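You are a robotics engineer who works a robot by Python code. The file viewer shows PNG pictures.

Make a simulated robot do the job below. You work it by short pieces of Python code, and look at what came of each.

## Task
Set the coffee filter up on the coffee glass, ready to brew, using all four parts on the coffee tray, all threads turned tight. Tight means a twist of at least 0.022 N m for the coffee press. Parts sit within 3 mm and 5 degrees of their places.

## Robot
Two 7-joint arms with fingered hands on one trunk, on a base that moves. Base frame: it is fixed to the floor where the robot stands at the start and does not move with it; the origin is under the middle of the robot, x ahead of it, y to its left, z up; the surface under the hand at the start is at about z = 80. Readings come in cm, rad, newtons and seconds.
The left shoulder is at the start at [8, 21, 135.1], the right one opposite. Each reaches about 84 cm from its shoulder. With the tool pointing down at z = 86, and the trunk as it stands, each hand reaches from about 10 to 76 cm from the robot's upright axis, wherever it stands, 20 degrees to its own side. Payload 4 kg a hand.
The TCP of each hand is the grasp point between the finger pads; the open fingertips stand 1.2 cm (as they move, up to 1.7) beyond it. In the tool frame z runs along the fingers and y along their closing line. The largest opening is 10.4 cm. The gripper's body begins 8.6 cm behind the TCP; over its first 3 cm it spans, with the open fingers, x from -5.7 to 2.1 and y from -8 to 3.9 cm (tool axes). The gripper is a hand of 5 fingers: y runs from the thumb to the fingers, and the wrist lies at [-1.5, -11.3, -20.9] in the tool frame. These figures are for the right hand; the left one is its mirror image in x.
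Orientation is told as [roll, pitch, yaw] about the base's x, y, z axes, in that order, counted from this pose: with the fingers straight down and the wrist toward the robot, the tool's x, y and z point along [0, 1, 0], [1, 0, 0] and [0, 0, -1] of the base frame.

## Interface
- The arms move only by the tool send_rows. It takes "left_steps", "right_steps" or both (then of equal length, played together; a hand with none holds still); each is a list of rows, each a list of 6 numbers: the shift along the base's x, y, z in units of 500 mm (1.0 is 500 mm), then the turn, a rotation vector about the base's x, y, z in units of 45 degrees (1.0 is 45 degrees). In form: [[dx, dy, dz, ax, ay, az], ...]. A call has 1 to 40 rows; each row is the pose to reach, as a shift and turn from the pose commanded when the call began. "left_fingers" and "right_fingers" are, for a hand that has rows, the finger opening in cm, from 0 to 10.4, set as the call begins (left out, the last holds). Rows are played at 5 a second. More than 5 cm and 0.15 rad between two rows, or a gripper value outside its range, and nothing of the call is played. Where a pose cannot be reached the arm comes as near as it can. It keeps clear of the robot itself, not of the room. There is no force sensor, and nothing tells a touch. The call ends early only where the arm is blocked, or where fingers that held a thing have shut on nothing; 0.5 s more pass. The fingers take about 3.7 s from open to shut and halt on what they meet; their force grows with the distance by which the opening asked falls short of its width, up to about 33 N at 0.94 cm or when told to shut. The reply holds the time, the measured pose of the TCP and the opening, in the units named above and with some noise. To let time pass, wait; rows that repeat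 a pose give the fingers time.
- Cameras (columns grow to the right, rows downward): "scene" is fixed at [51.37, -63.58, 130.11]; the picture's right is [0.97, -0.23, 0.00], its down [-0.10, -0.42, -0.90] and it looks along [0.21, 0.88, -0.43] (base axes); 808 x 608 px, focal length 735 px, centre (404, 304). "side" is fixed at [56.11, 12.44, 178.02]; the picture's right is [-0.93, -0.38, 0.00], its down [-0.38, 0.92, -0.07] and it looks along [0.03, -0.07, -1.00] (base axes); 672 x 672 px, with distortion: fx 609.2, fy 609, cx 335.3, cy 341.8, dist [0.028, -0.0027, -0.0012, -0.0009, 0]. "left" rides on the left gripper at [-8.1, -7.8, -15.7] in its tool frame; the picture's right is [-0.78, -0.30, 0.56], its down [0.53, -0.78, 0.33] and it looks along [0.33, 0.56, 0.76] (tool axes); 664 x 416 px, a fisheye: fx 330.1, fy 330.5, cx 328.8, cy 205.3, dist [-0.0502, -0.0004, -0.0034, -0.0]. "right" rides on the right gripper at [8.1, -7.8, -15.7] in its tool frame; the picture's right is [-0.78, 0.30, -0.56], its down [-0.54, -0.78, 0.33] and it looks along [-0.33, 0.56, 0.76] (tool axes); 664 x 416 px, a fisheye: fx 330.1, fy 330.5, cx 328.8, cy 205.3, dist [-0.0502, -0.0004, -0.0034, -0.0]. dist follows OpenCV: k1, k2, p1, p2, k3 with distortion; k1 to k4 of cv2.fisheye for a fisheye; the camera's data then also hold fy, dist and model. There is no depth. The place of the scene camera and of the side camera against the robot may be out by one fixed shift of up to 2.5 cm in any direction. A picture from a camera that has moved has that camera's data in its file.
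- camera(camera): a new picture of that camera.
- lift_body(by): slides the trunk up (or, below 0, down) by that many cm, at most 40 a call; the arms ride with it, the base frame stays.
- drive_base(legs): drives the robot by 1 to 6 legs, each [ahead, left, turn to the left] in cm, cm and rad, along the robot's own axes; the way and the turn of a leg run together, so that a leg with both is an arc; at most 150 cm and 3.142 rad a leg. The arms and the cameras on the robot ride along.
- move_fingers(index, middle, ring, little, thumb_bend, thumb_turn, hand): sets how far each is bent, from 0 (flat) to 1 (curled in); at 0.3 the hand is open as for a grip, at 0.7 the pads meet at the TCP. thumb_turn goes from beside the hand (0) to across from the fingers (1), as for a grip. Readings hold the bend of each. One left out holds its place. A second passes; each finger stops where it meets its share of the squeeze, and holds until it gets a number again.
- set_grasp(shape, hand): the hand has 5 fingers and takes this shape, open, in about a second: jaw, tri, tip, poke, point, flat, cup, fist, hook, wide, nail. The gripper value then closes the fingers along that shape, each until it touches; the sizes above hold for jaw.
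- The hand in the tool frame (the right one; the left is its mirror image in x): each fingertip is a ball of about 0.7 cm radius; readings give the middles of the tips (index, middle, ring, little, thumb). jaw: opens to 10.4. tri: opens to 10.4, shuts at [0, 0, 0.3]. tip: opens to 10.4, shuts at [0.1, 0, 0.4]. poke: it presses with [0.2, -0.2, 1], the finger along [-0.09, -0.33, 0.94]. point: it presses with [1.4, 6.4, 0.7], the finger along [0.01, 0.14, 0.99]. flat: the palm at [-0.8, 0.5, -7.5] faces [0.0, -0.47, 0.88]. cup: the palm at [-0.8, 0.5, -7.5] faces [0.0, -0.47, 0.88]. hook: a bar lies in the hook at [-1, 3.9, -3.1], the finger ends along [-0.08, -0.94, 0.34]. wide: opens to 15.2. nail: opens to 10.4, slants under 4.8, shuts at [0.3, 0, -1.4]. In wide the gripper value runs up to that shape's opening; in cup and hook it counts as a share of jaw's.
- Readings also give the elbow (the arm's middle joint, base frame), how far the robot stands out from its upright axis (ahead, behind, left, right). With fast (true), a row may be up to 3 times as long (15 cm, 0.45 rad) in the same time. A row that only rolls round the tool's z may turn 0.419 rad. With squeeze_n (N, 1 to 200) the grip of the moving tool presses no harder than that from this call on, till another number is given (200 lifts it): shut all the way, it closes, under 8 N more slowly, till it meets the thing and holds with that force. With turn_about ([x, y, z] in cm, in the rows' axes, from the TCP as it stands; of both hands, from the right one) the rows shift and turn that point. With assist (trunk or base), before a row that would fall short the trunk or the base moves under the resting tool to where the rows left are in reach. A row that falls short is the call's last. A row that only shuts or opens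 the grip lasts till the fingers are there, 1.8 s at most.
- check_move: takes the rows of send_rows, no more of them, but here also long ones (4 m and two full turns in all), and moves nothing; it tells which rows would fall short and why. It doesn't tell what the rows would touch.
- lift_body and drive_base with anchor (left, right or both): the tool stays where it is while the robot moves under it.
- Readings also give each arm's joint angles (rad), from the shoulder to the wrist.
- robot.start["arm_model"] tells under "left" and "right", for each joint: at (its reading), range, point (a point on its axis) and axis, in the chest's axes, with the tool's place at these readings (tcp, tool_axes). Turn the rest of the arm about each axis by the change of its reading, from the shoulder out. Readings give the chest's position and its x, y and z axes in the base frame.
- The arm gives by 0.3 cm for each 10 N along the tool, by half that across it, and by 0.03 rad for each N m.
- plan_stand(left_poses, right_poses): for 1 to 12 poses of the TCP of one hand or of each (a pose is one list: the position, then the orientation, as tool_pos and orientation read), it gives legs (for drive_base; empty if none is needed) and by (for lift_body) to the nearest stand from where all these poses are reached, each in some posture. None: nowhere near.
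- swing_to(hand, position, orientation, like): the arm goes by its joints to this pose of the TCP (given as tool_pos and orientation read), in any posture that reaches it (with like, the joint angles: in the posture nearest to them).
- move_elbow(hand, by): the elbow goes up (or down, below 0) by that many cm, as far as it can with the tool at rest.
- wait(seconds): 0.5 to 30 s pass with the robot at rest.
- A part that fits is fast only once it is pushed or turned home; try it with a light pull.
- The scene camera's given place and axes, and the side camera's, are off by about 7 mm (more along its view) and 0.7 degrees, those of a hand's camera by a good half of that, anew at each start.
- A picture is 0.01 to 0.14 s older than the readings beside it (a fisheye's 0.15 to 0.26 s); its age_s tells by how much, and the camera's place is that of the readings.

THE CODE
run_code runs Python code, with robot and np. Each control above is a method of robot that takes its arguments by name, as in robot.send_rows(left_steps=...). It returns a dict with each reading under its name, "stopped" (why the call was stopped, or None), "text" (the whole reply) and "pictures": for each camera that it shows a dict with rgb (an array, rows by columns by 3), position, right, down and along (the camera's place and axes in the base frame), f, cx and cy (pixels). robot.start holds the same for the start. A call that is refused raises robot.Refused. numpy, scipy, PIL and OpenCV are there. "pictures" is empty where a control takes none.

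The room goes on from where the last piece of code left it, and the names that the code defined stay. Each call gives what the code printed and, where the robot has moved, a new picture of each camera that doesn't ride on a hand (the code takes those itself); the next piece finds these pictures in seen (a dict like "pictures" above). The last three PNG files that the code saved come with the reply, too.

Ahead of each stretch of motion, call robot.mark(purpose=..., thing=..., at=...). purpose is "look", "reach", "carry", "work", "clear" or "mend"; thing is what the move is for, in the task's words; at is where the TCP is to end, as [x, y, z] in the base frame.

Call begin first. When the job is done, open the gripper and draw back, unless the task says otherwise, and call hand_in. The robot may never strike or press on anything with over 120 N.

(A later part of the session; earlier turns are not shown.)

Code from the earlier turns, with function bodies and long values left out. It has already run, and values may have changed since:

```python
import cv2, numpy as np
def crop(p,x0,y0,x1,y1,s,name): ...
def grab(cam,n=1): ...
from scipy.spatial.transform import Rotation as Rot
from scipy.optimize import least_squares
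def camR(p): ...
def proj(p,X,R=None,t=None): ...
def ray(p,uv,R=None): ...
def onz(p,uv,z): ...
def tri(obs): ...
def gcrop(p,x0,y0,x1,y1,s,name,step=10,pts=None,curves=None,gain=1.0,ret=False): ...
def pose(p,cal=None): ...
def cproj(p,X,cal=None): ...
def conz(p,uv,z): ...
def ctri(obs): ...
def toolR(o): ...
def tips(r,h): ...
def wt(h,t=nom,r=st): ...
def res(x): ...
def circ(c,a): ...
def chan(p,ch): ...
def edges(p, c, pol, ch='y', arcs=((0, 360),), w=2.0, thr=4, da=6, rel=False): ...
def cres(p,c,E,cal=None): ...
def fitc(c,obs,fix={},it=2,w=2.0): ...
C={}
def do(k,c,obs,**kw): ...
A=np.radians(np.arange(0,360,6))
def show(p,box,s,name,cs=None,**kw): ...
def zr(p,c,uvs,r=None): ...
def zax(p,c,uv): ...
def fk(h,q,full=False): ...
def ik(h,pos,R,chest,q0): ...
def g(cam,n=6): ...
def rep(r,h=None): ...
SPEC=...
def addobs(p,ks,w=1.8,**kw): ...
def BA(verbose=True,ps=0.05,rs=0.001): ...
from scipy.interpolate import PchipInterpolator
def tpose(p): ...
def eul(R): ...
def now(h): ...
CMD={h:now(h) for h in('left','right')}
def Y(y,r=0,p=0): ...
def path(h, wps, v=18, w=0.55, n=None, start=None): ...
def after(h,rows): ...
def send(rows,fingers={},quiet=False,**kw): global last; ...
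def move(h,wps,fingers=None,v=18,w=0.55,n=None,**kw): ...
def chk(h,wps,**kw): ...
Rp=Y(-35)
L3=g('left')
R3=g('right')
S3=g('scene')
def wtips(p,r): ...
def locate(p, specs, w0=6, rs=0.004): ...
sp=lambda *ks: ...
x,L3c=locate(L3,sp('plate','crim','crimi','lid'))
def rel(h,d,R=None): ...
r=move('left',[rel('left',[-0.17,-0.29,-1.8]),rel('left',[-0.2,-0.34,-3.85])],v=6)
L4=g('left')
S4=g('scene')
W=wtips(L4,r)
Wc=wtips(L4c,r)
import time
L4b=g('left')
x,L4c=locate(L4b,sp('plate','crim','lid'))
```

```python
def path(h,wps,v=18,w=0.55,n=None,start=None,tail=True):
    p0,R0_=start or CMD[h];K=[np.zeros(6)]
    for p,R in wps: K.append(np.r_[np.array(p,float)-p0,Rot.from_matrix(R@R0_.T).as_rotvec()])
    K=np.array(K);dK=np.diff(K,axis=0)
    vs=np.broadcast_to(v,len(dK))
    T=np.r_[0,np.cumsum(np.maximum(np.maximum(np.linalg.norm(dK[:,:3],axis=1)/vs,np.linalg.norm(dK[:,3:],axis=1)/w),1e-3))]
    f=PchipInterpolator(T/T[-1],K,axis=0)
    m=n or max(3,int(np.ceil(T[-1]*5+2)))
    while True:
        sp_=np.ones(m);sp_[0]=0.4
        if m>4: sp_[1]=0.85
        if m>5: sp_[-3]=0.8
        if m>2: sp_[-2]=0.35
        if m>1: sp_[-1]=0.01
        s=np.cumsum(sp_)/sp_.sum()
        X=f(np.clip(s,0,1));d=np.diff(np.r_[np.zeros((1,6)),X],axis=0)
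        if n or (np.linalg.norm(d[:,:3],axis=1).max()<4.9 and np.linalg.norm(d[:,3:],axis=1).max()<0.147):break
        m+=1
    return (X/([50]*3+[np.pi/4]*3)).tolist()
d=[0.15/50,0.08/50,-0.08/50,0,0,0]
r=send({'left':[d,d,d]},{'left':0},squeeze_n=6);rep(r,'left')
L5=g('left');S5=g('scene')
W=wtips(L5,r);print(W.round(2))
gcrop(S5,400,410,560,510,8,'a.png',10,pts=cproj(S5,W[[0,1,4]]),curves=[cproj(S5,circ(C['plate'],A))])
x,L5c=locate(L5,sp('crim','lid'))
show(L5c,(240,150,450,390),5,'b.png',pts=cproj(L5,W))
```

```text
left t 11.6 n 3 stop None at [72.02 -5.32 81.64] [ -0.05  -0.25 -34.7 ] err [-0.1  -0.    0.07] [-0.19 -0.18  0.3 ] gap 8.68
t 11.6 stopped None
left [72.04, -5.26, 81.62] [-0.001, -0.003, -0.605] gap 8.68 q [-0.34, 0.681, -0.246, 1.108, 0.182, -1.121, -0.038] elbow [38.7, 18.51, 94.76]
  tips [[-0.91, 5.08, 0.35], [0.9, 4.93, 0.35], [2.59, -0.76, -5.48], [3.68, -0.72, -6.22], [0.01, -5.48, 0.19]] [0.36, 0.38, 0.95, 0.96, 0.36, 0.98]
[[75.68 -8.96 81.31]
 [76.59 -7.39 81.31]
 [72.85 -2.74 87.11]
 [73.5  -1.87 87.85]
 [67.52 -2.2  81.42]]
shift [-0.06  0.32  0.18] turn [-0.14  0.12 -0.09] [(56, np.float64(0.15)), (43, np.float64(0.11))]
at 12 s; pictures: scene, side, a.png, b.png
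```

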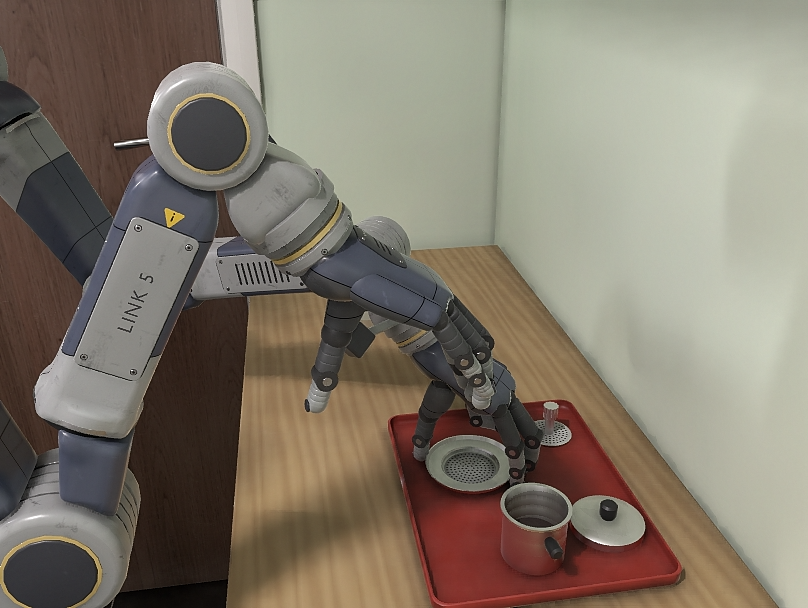

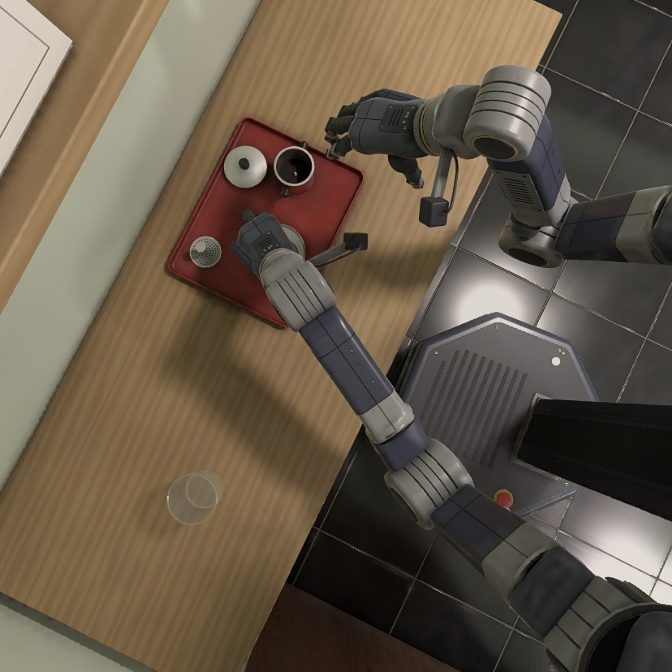

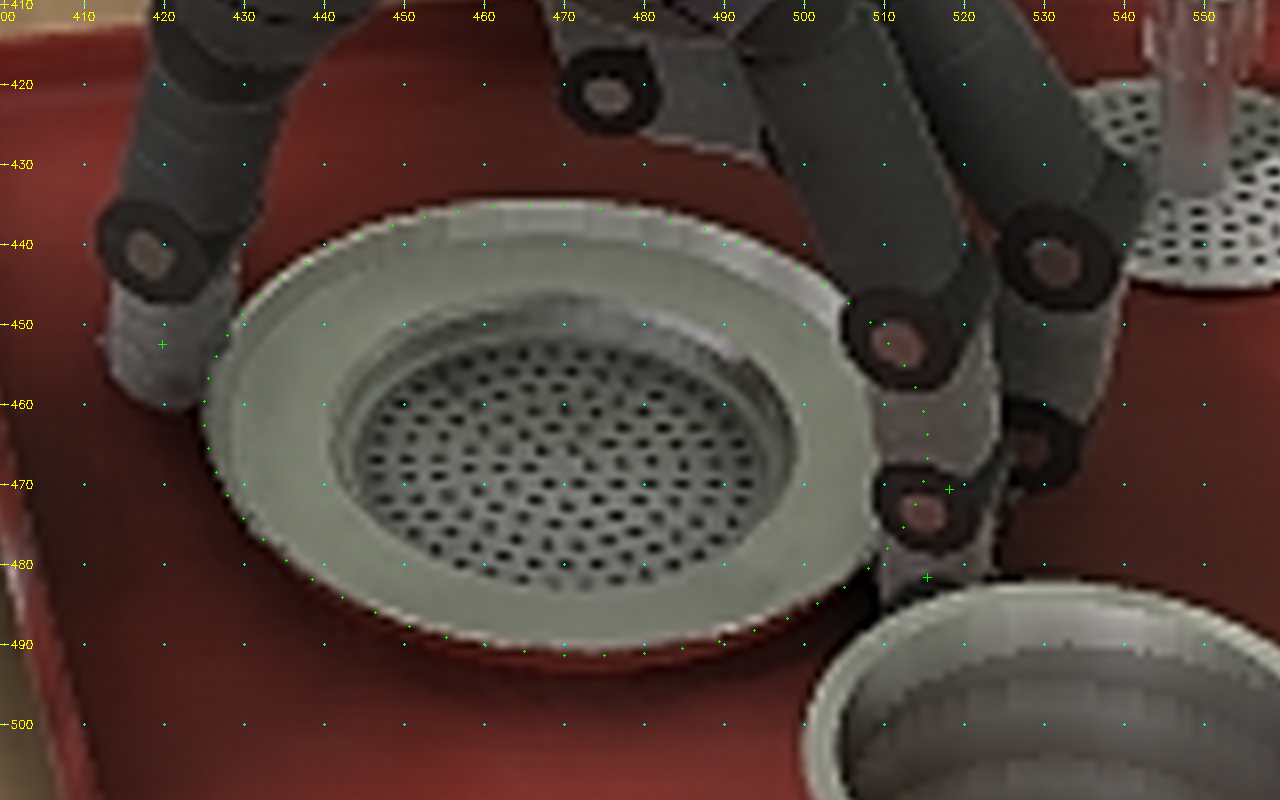

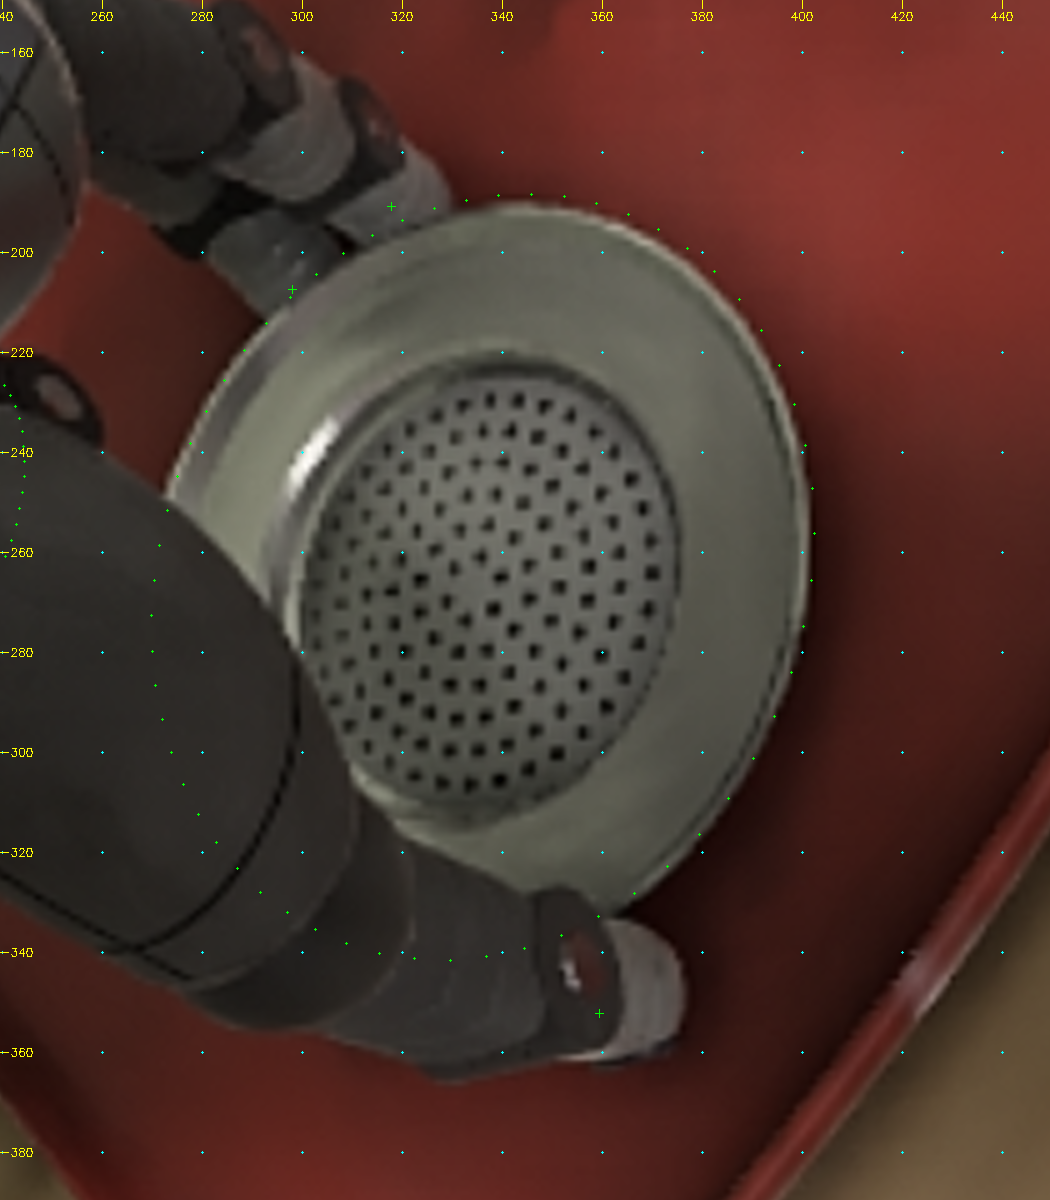

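```python
G=C['grim']
robot.mark(purpose='carry',thing='filter plate onto the coffee glass',at=[G[0],G[1],89.5])
p=CMD['left'][0]
r=move('left',[(p+[0,0.2,3],Rp),([71,6,92],Rp),([68.7,27,94],Rp),([G[0]-0.05,G[1]-0.15,91.2],Rp)],v=[8,18,18,10]);rep(r,'left')
L6=g('left');S6=g('scene');T6=g('side')
show(L6,(220,130,480,400),4,'a.png',pts=cproj(L6,wtips(L6,r)),cs=[G,[*G[:2],80,3.0]])
show(T6,(140,440,260,560),7,'b.png')
```

```text
left t 16.0 n 17 stop None at [68.18 33.39 91.16] [ -0.16  -0.11 -34.72] err [-0.12  0.15 -0.04] [-0.19  0.    0.28] gap 8.52
t 16.0 stopped None
left [68.21, 33.35, 91.23] [-0.001, -0.002, -0.605] gap 8.52 q [0.414, 0.656, 0.04, 1.492, 0.539, -1.759, -0.84] elbow [37.9, 30.58, 94.17]
  tips [[-0.87, 5.13, 0.46], [0.84, 5.05, 0.4], [2.56, -0.44, -6.59], [3.69, -0.61, -7.05], [0.01, -5.04, 0.28]] [0.37, 0.37, 1.0, 1.0, 0.38, 0.98]
at 16 s; pictures: scene, side, a.png, b.png
```

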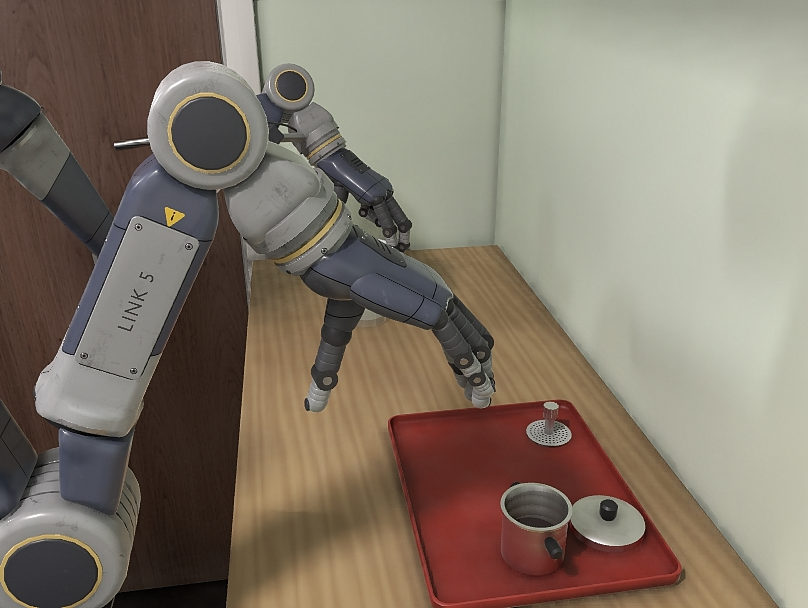

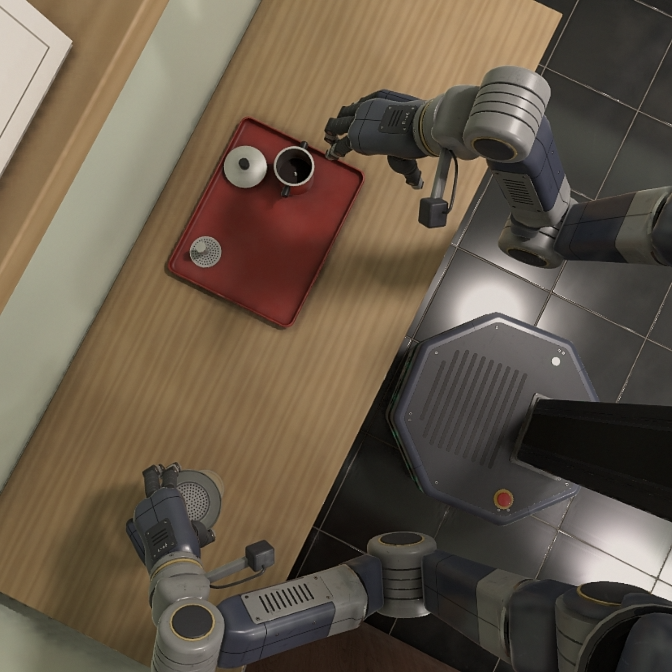

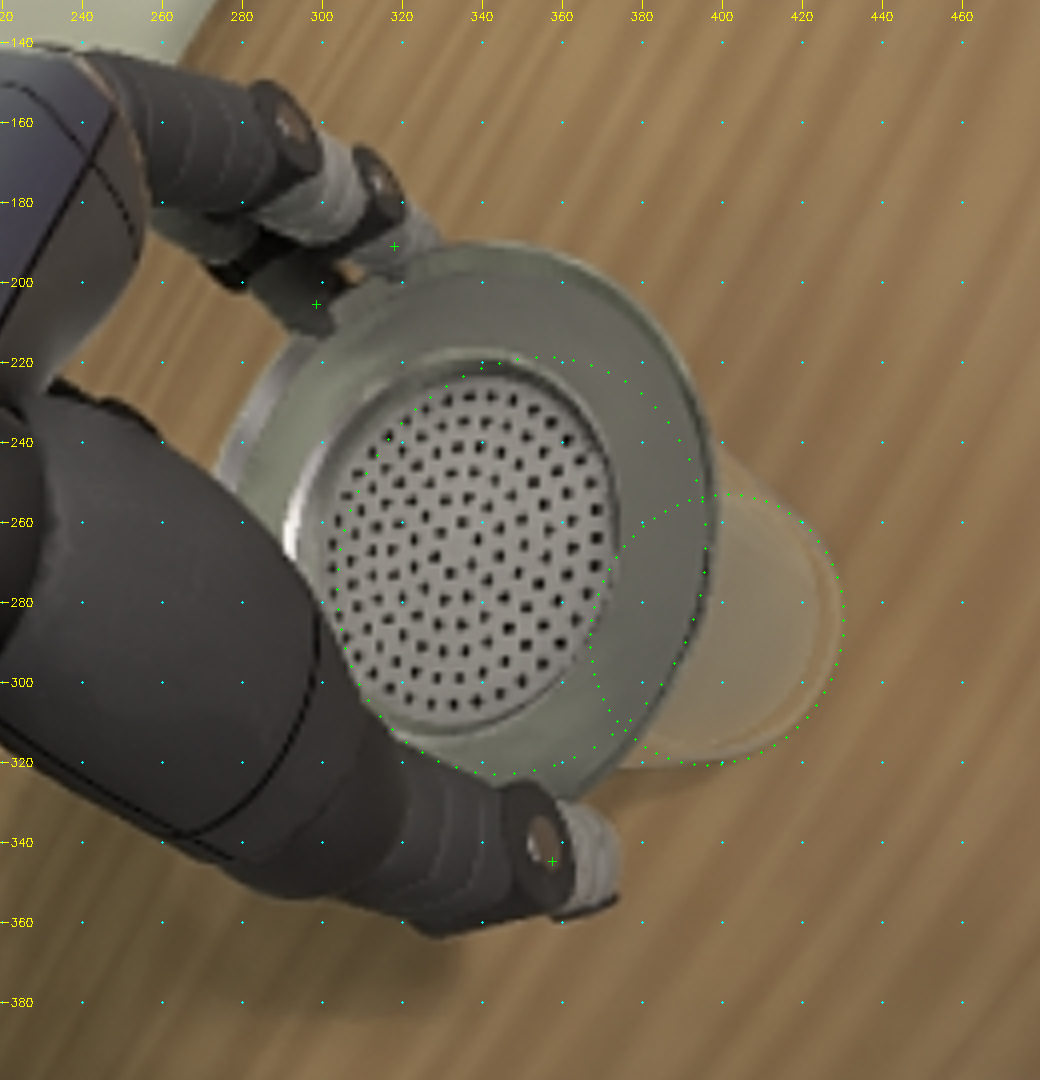

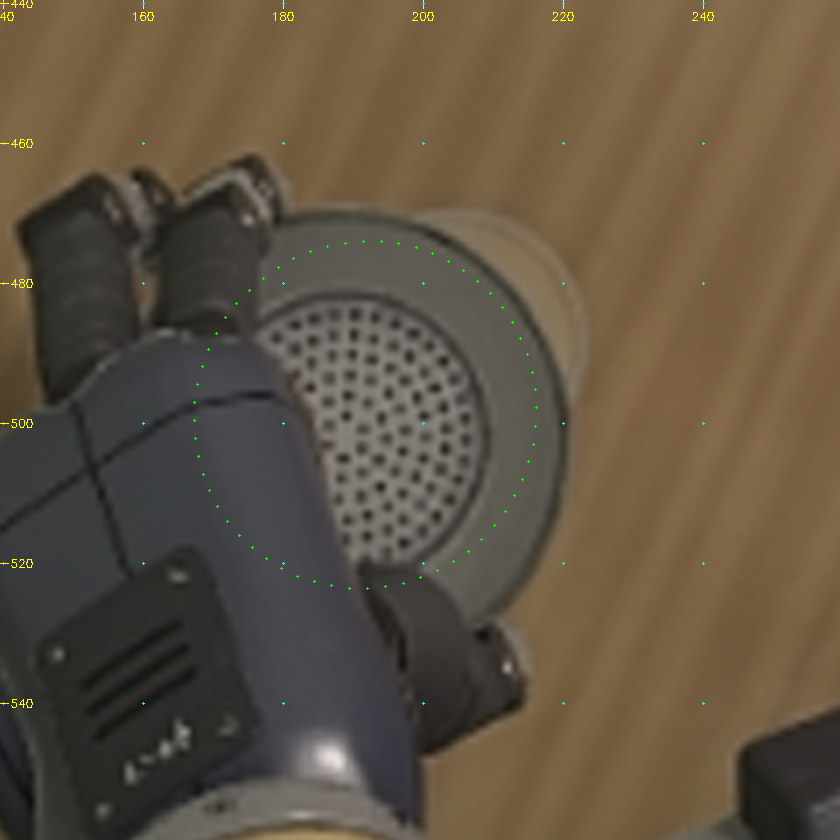

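```python
def bR(b): return Rot.from_rotvec([b[3],b[4],0]).as_matrix()
def bcirc(b,dz,rad,a=A): return np.array(b[:3])+circ([0,0,dz,rad],a)@bR(b).T
def inbody(p,b):
    q=dict(p);R=bR(b);q['position']=R.T@(p['position']-np.array(b[:3]))
    for k in('right','down','along'):q[k]=R.T@p[k]
    return q
def fitb(b,obs,ws=(4,2,1.3),ts=0.2,man=[],zs=None):
    # obs: (pic,dz,r,pol,kw)
    b=np.array(b,float);z0=b[2]
    for w in ws:
        Es=[(p,dz,rad,edges(inbody(p,b),[0,0,dz,rad],pol,**{**kw,'w':w if p['name'] in('left','right') else min(w,2.5)})) for p,dz,rad,pol,kw in obs]+[(p,dz,rad,np.array(E,float)) for p,dz,rad,E in man]
        def f(b):
            e=np.concatenate([cres(inbody(p,b),[0,0,dz,rad],E) for p,dz,rad,E in Es if len(E)])/0.4
            return np.r_[np.sign(e)*np.sqrt(np.log1p(e*e))*0.5,b[3:]/ts,(b[2]-z0)/(zs or 1e3)]
        s=least_squares(f,b,x_scale=[1,1,1,.2,.2]);b=s.x
    print('body',b[:3].round(2),'tilt',np.degrees(b[3:]).round(1),[(len(E),float(np.median(np.abs(cres(inbody(p,b),[0,0,dz,rad],E))).round(2))) for p,dz,rad,E in Es if len(E)])
    return b
def showb(p,box,s,name,b,cs,extra=[],**kw):
    return gcrop(p,*box,s,name,kw.pop('step',20),curves=[cproj(p,bcirc(b,dz,rad)) for dz,rad in cs]+[cproj(p,circ(c,A)) for c in extra],**kw)
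# holes of the plate: detect dark dots, use the flat view (L3c) as the model
def dots(p,box,sig=1.0,thr=4):
    from scipy.ndimage import gaussian_laplace,maximum_filter
    I=chan(p,'y');Lp=gaussian_laplace(I,sig);m=(Lp==maximum_filter(Lp,3))&(Lp>thr);o=[]
    for v,u in zip(*np.nonzero(m)):
        if box[0]<u<box[2] and box[1]<v<box[3]:
            du=(Lp[v,u-1]-Lp[v,u+1])/2/(Lp[v,u-1]-2*Lp[v,u]+Lp[v,u+1]);dv=(Lp[v-1,u]-Lp[v+1,u])/2/(Lp[v-1,u]-2*Lp[v,u]+Lp[v+1,u]);o.append((u+du,v+dv))
    return np.array(o)
d3=conz(L3c,dots(L3c,(340,236,408,312)),80.62);rr=np.hypot(*(d3[:,:2]-C['plate'][:2]).T);print(np.sort(rr).round(2), d3[rr<2.6].mean(0))
t6=tpose(L6)[0]
b=fitb([*t6[:2],t6[2]-0.15,0,0],[(L6,0,4.68,1,dict(ch='br',da=4)),(T6,0,4.68,1,dict(ch='br',da=4))])
showb(L6,(220,130,480,400),4,'a.png',b,[(0,4.68),(-0.48,3.04),(-0.89,2.43)]);showb(T6,(140,440,260,560),7,'b.png',b,[(0,4.68),(-0.89,2.43)])
```

```text
[0.38 0.39 0.4  0.4  0.41 0.42 0.78 0.79 0.79 0.8  0.8  0.8  0.81 0.81 0.81 0.81 0.81 0.81 1.19 1.19 1.19 1.19 1.19 1.19 1.2  1.2  1.2  1.2  1.2  1.2  1.21
 1.21 1.22 1.23 1.23 1.23 1.58 1.58 1.59 1.59 1.59 1.59 1.59 1.59 1.6  1.6  1.6  1.6  1.6  1.6  1.6  1.6  1.61 1.61 1.61 1.62 1.62 1.62 1.63 1.63 1.64 1.98
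 1.99 1.99 1.99 1.99 1.99 1.99 1.99 1.99 1.99 2.   2.   2.   2.   2.   2.   2.   2.   2.   2.   2.01 2.01 2.01 2.01 2.02 2.02 2.02 2.02 2.02 2.02 2.02 2.38
 2.39 2.39 2.39 2.39 2.39 2.4  2.4  2.4  2.4  2.4  2.4  2.4  2.4  2.4  2.4  2.4  2.41 2.41 2.41 2.41 2.41 2.41 2.41 2.41 2.41 2.41 2.41 2.41 2.42 2.42 2.43
 2.43 2.43 2.44 2.46 2.49 2.56 2.57 2.59 2.6  2.62 2.62 2.64 2.72 2.72 2.72 2.73 2.74 2.74 2.74 2.76 2.76 2.77 2.77 2.77 2.77 2.77 2.77 2.81 2.82 2.97 2.98
 2.98 2.99 3.   3.01 3.04 3.05 3.05 3.12 3.16 3.5 ] [72.24275241 -5.02738629 80.62      ]
body [68.35 33.51 91.06] tilt [-0.3  1. ] [(46, 0.12), (39, 0.59)]
at 16 s; pictures: a.png, b.png
```

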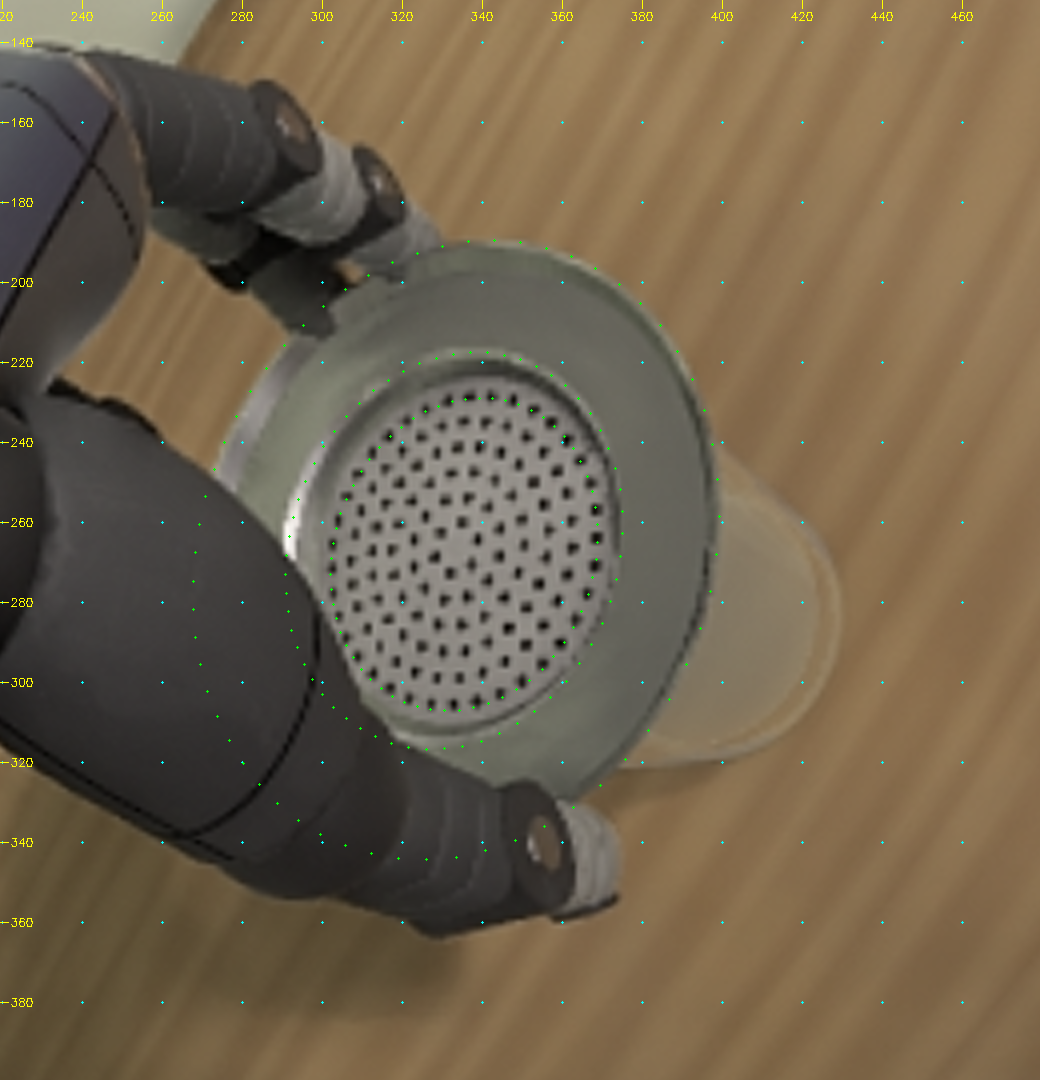

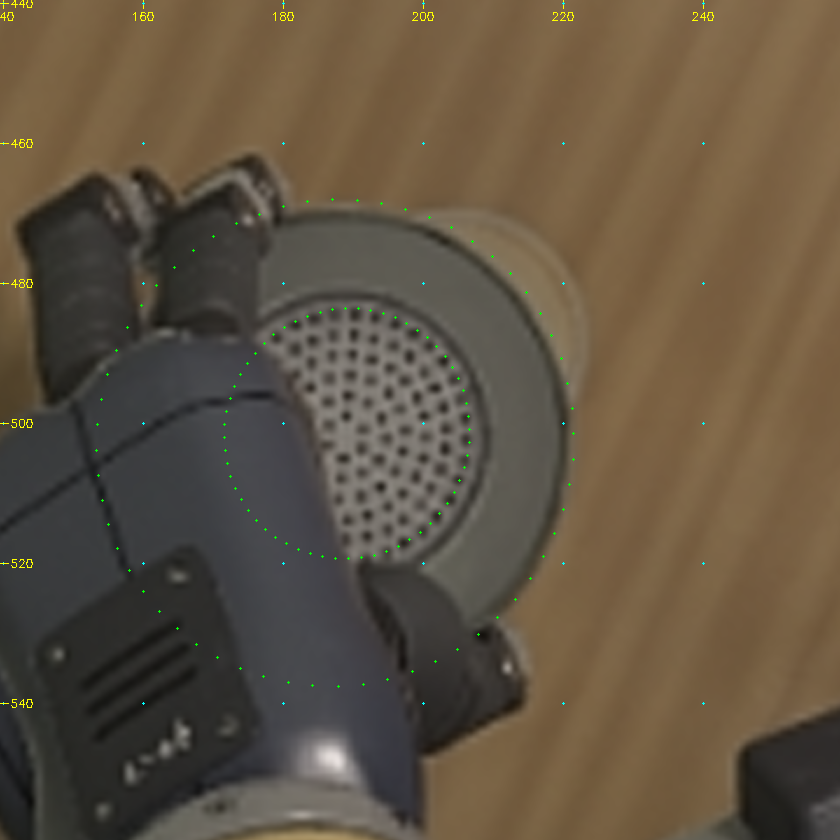

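```python
r=move('left',[rel('left',[0.04,-0.12,-0.8]),rel('left',[0.05,-0.13,-1.74])],v=3);rep(r,'left')
L7=g('left');T7=g('side')
b=fitb(b+[0,-0.13,-1.74,0,0],[(L7,0,4.68,1,dict(ch='br',da=4)),(T7,0,4.68,1,dict(ch='br',da=4))])
showb(L7,(220,130,480,400),4,'a.png',b,[(0,4.68),(-0.89,2.4)],[[*G[:2],80,3.0]]);showb(T7,(140,440,260,560),7,'b.png',b,[(0,4.68),(-0.89,2.4)],[[*G[:2],80,3.0]])
```

```text
left t 17.5 n 5 stop None at [68.13 33.03 89.37] [ -0.21  -0.07 -34.65] err [-0.22 -0.08 -0.09] [-0.21  0.06  0.35] gap 8.22
t 17.5 stopped None
left [68.22, 33.24, 89.51] [-0.001, -0.002, -0.605] gap 8.22 q [0.408, 0.618, 0.037, 1.482, 0.534, -1.714, -0.859] elbow [36.94, 29.64, 93.32]
  tips [[-0.88, 4.98, 0.29], [0.84, 5.05, 0.4], [2.56, -0.44, -6.59], [3.69, -0.61, -7.05], [-0.1, -5.22, 0.25]] [0.38, 0.37, 1.0, 1.0, 0.38, 0.98]
body [68.39 33.15 89.13] tilt [-0.8  0.5] [(47, 0.08), (23, 0.5)]
at 17 s; pictures: scene, side, a.png, b.png
```

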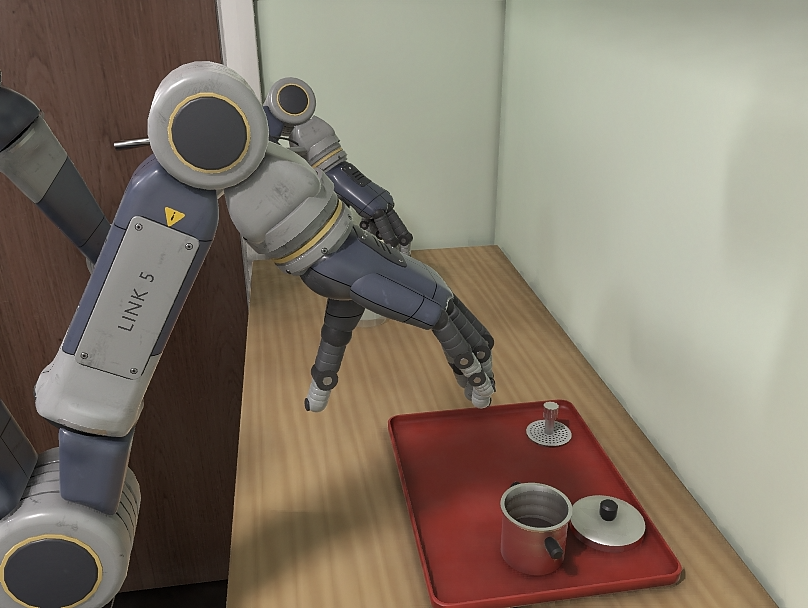

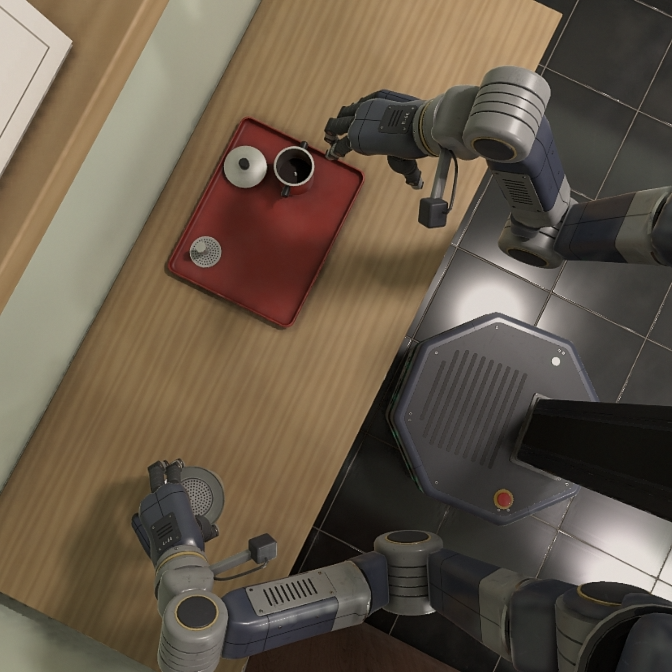

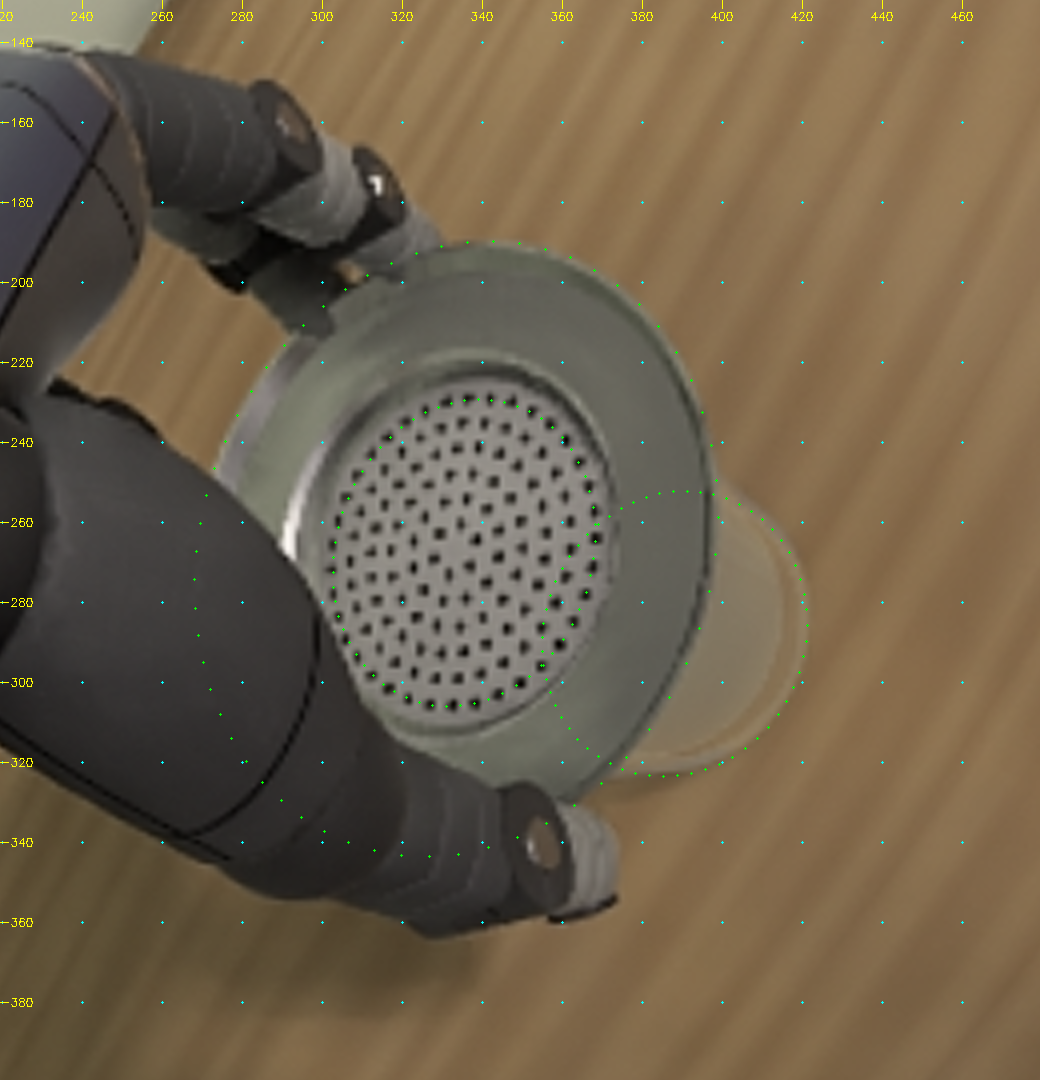

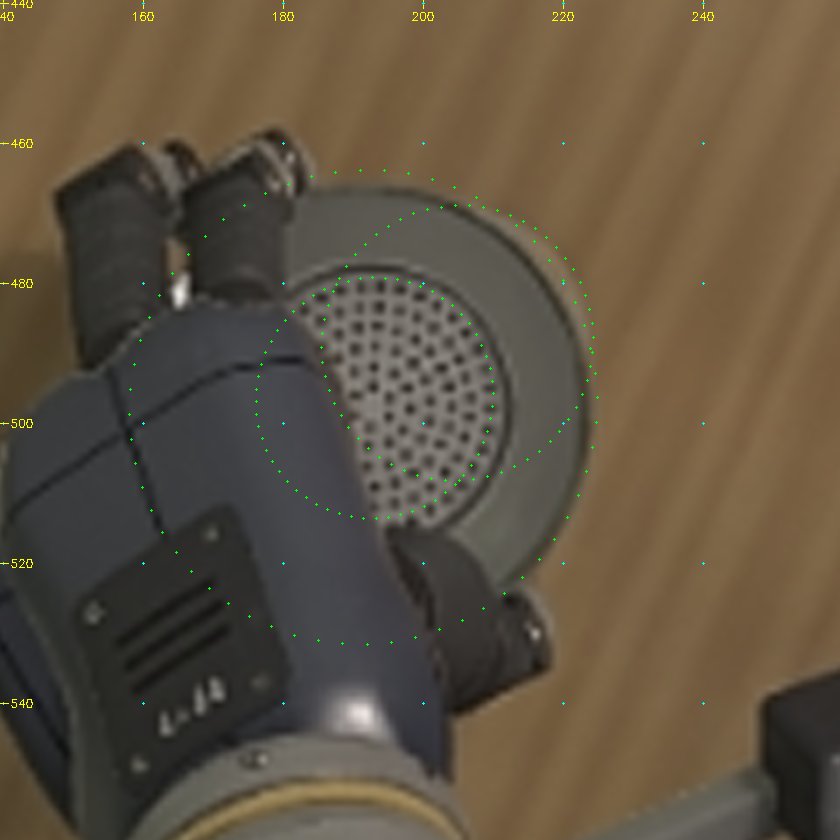

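```python
RL=Y(-15,-65)
p=CMD['left'][0]
wps=[(p+[0,0,2.5],Rp),([68.5,29,97],Y(-30,-15)),([70,17,96],RL)]
chk('left',wps+[([73,-8,88],RL),([73.8,-13.6,84.6],RL)])
robot.mark(purpose='clear',thing='filter plate',at=[70,17,96])
Z=[0]*6
r=send({'left':[Z]},{'left':10.4});rep(r,'left')
```

```text
24 every row is in reach
left fingertips at the last pose, as now bent (base frame): [[78.3, -15.4, 85.2], [78.5, -14.8, 83.5], [75.1, -6.7, 85.1], [75.2, -5.7, 84.2], [68.6, -12.5, 84.5]]
left t 19.8 n 1 stop None at [68.12 33.   89.4 ] [ -0.2   -0.07 -34.67] err [-0.23 -0.12 -0.06] [-0.21  0.06  0.33] gap 9.4
t 19.8 stopped None
left [68.21, 33.21, 89.54] [-0.001, -0.002, -0.605] gap 9.4 q [0.407, 0.62, 0.037, 1.482, 0.534, -1.714, -0.859] elbow [36.94, 29.64, 93.32]
  tips [[-0.91, 5.96, 0.19], [0.89, 5.83, 0.4], [2.61, -0.73, -5.61], [3.56, -0.93, -6.19], [0.06, -5.86, 0.06]] [0.31, 0.3, 0.95, 0.96, 0.35, 0.97]
at 20 s; pictures: scene, side
```

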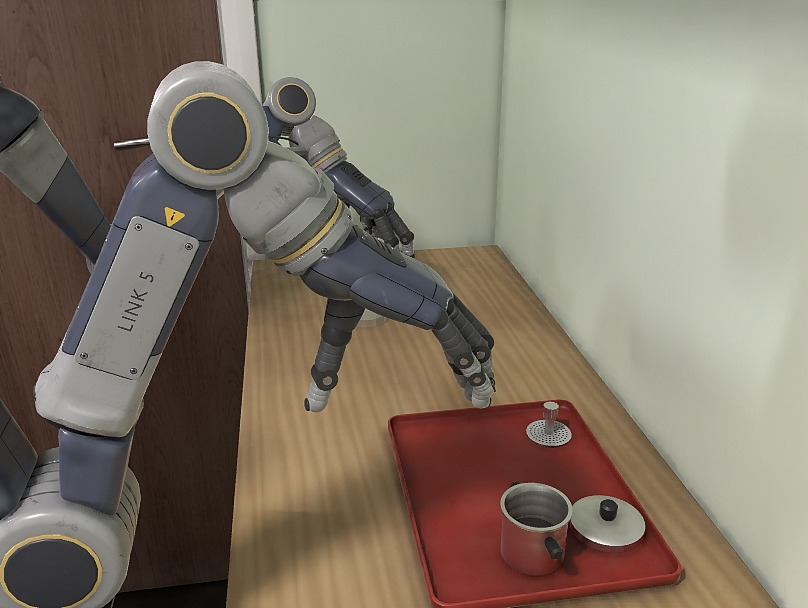

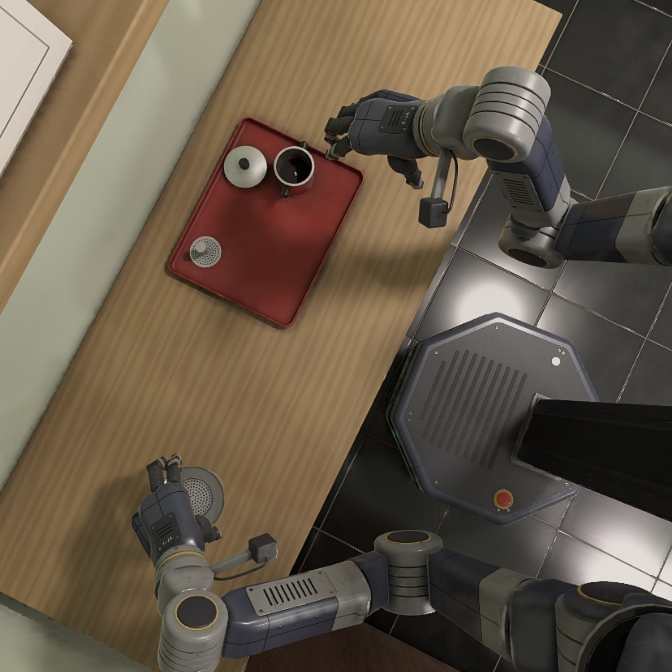

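```python
L8=g('left');T8=g('side')
b=fitb(b,[(L8,0,4.68,1,dict(ch='br',da=4))])
showb(L8,(220,130,480,400),4,'a.png',b,[(0,4.68),(-0.89,2.4)],[[*G[:2],80,3.0]])
```

```text
body [68.43 33.17 88.98] tilt [-0.4 -0.1] [(56, 0.1)]
at 22 s; pictures: a.png
```

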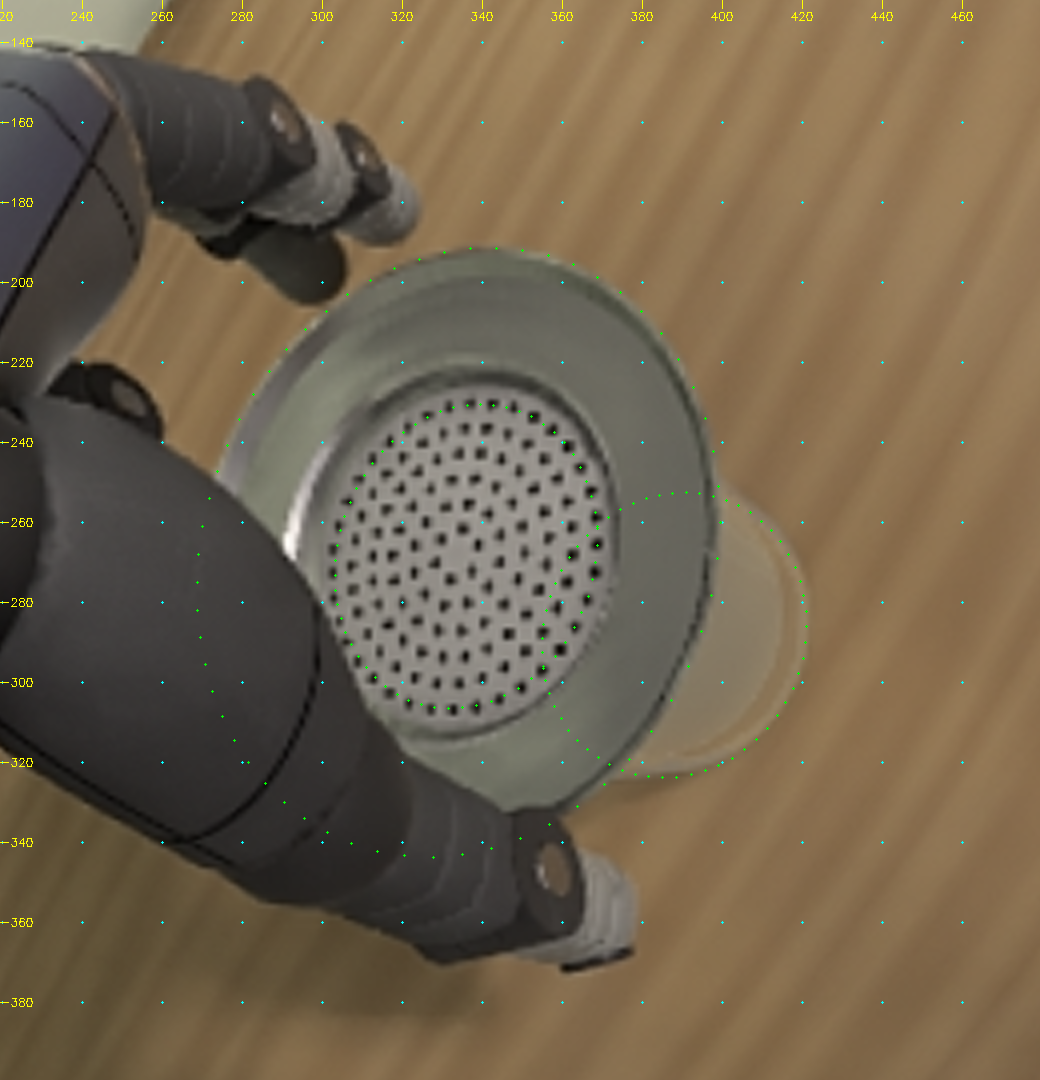

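```python
r=move('left',wps,v=[8,18,18]);rl=r
PT=C['ptop'];Rk=Y(25)
robot.mark(purpose='reach',thing='coffee press',at=[PT[0],PT[1],84.1])
r=robot.set_grasp(shape='tri',hand='right')
wps=[([78,-4.5,93],Y(20)),([PT[0],PT[1],86.5],Rk)]
chk('right',wps)
r=move('right',wps,fingers=3.0,v=[16,10]);rep(r,'right')
L9=g('left');R9=g('right');S9=g('scene');T9=g('side')
W=wtips(R9,r)
show(R9,(220,130,480,400),4,'a.png',pts=cproj(R9,W))
show(S9,(470,270,630,460),5,'b.png',pts=cproj(S9,W))
show(L9,(0,0,664,416),2,'c.png',pts=cproj(L9,W),step=0)
```

```text
left t 27.5 n 15 stop None at [69.9  16.86 95.99] [-64.77   0.08 -15.05] err [-0.1  -0.14 -0.01] [ 0.25  0.02 -0.05] gap 9.4
11 every row is in reach
right fingertips at the last pose, as now bent (base frame): [[87.5, 2.2, 86.1], [88.3, 0.7, 86.0], [83.0, -3.6, 91.8], [83.3, -4.6, 92.1], [77.3, -3.5, 86.2]]
right t 31.8 n 14 stop None at [82.85 -0.88 86.33] [ 0.18  0.15 25.22] err [ 0.12  0.07 -0.17] [0.1  0.21 0.22] gap 2.88
t 31.8 stopped None
right [82.76, -0.9, 86.31] [0.001, 0.002, 0.438] gap 2.88 q [-0.145, 0.93, -0.171, 0.846, 0.253, -1.129, -0.182] elbow [44.82, -15.21, 99.63]
  tips [[0.81, 2.25, 0.47], [-0.85, 2.15, 0.33], [-2.47, -0.63, -5.47], [-3.56, -0.76, -6.13], [0.02, -2.29, 0.3]] [0.58, 0.59, 0.95, 0.96, 0.59, 1.0]
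at 32 s; pictures: scene, side, a.png, b.png, c.png
```

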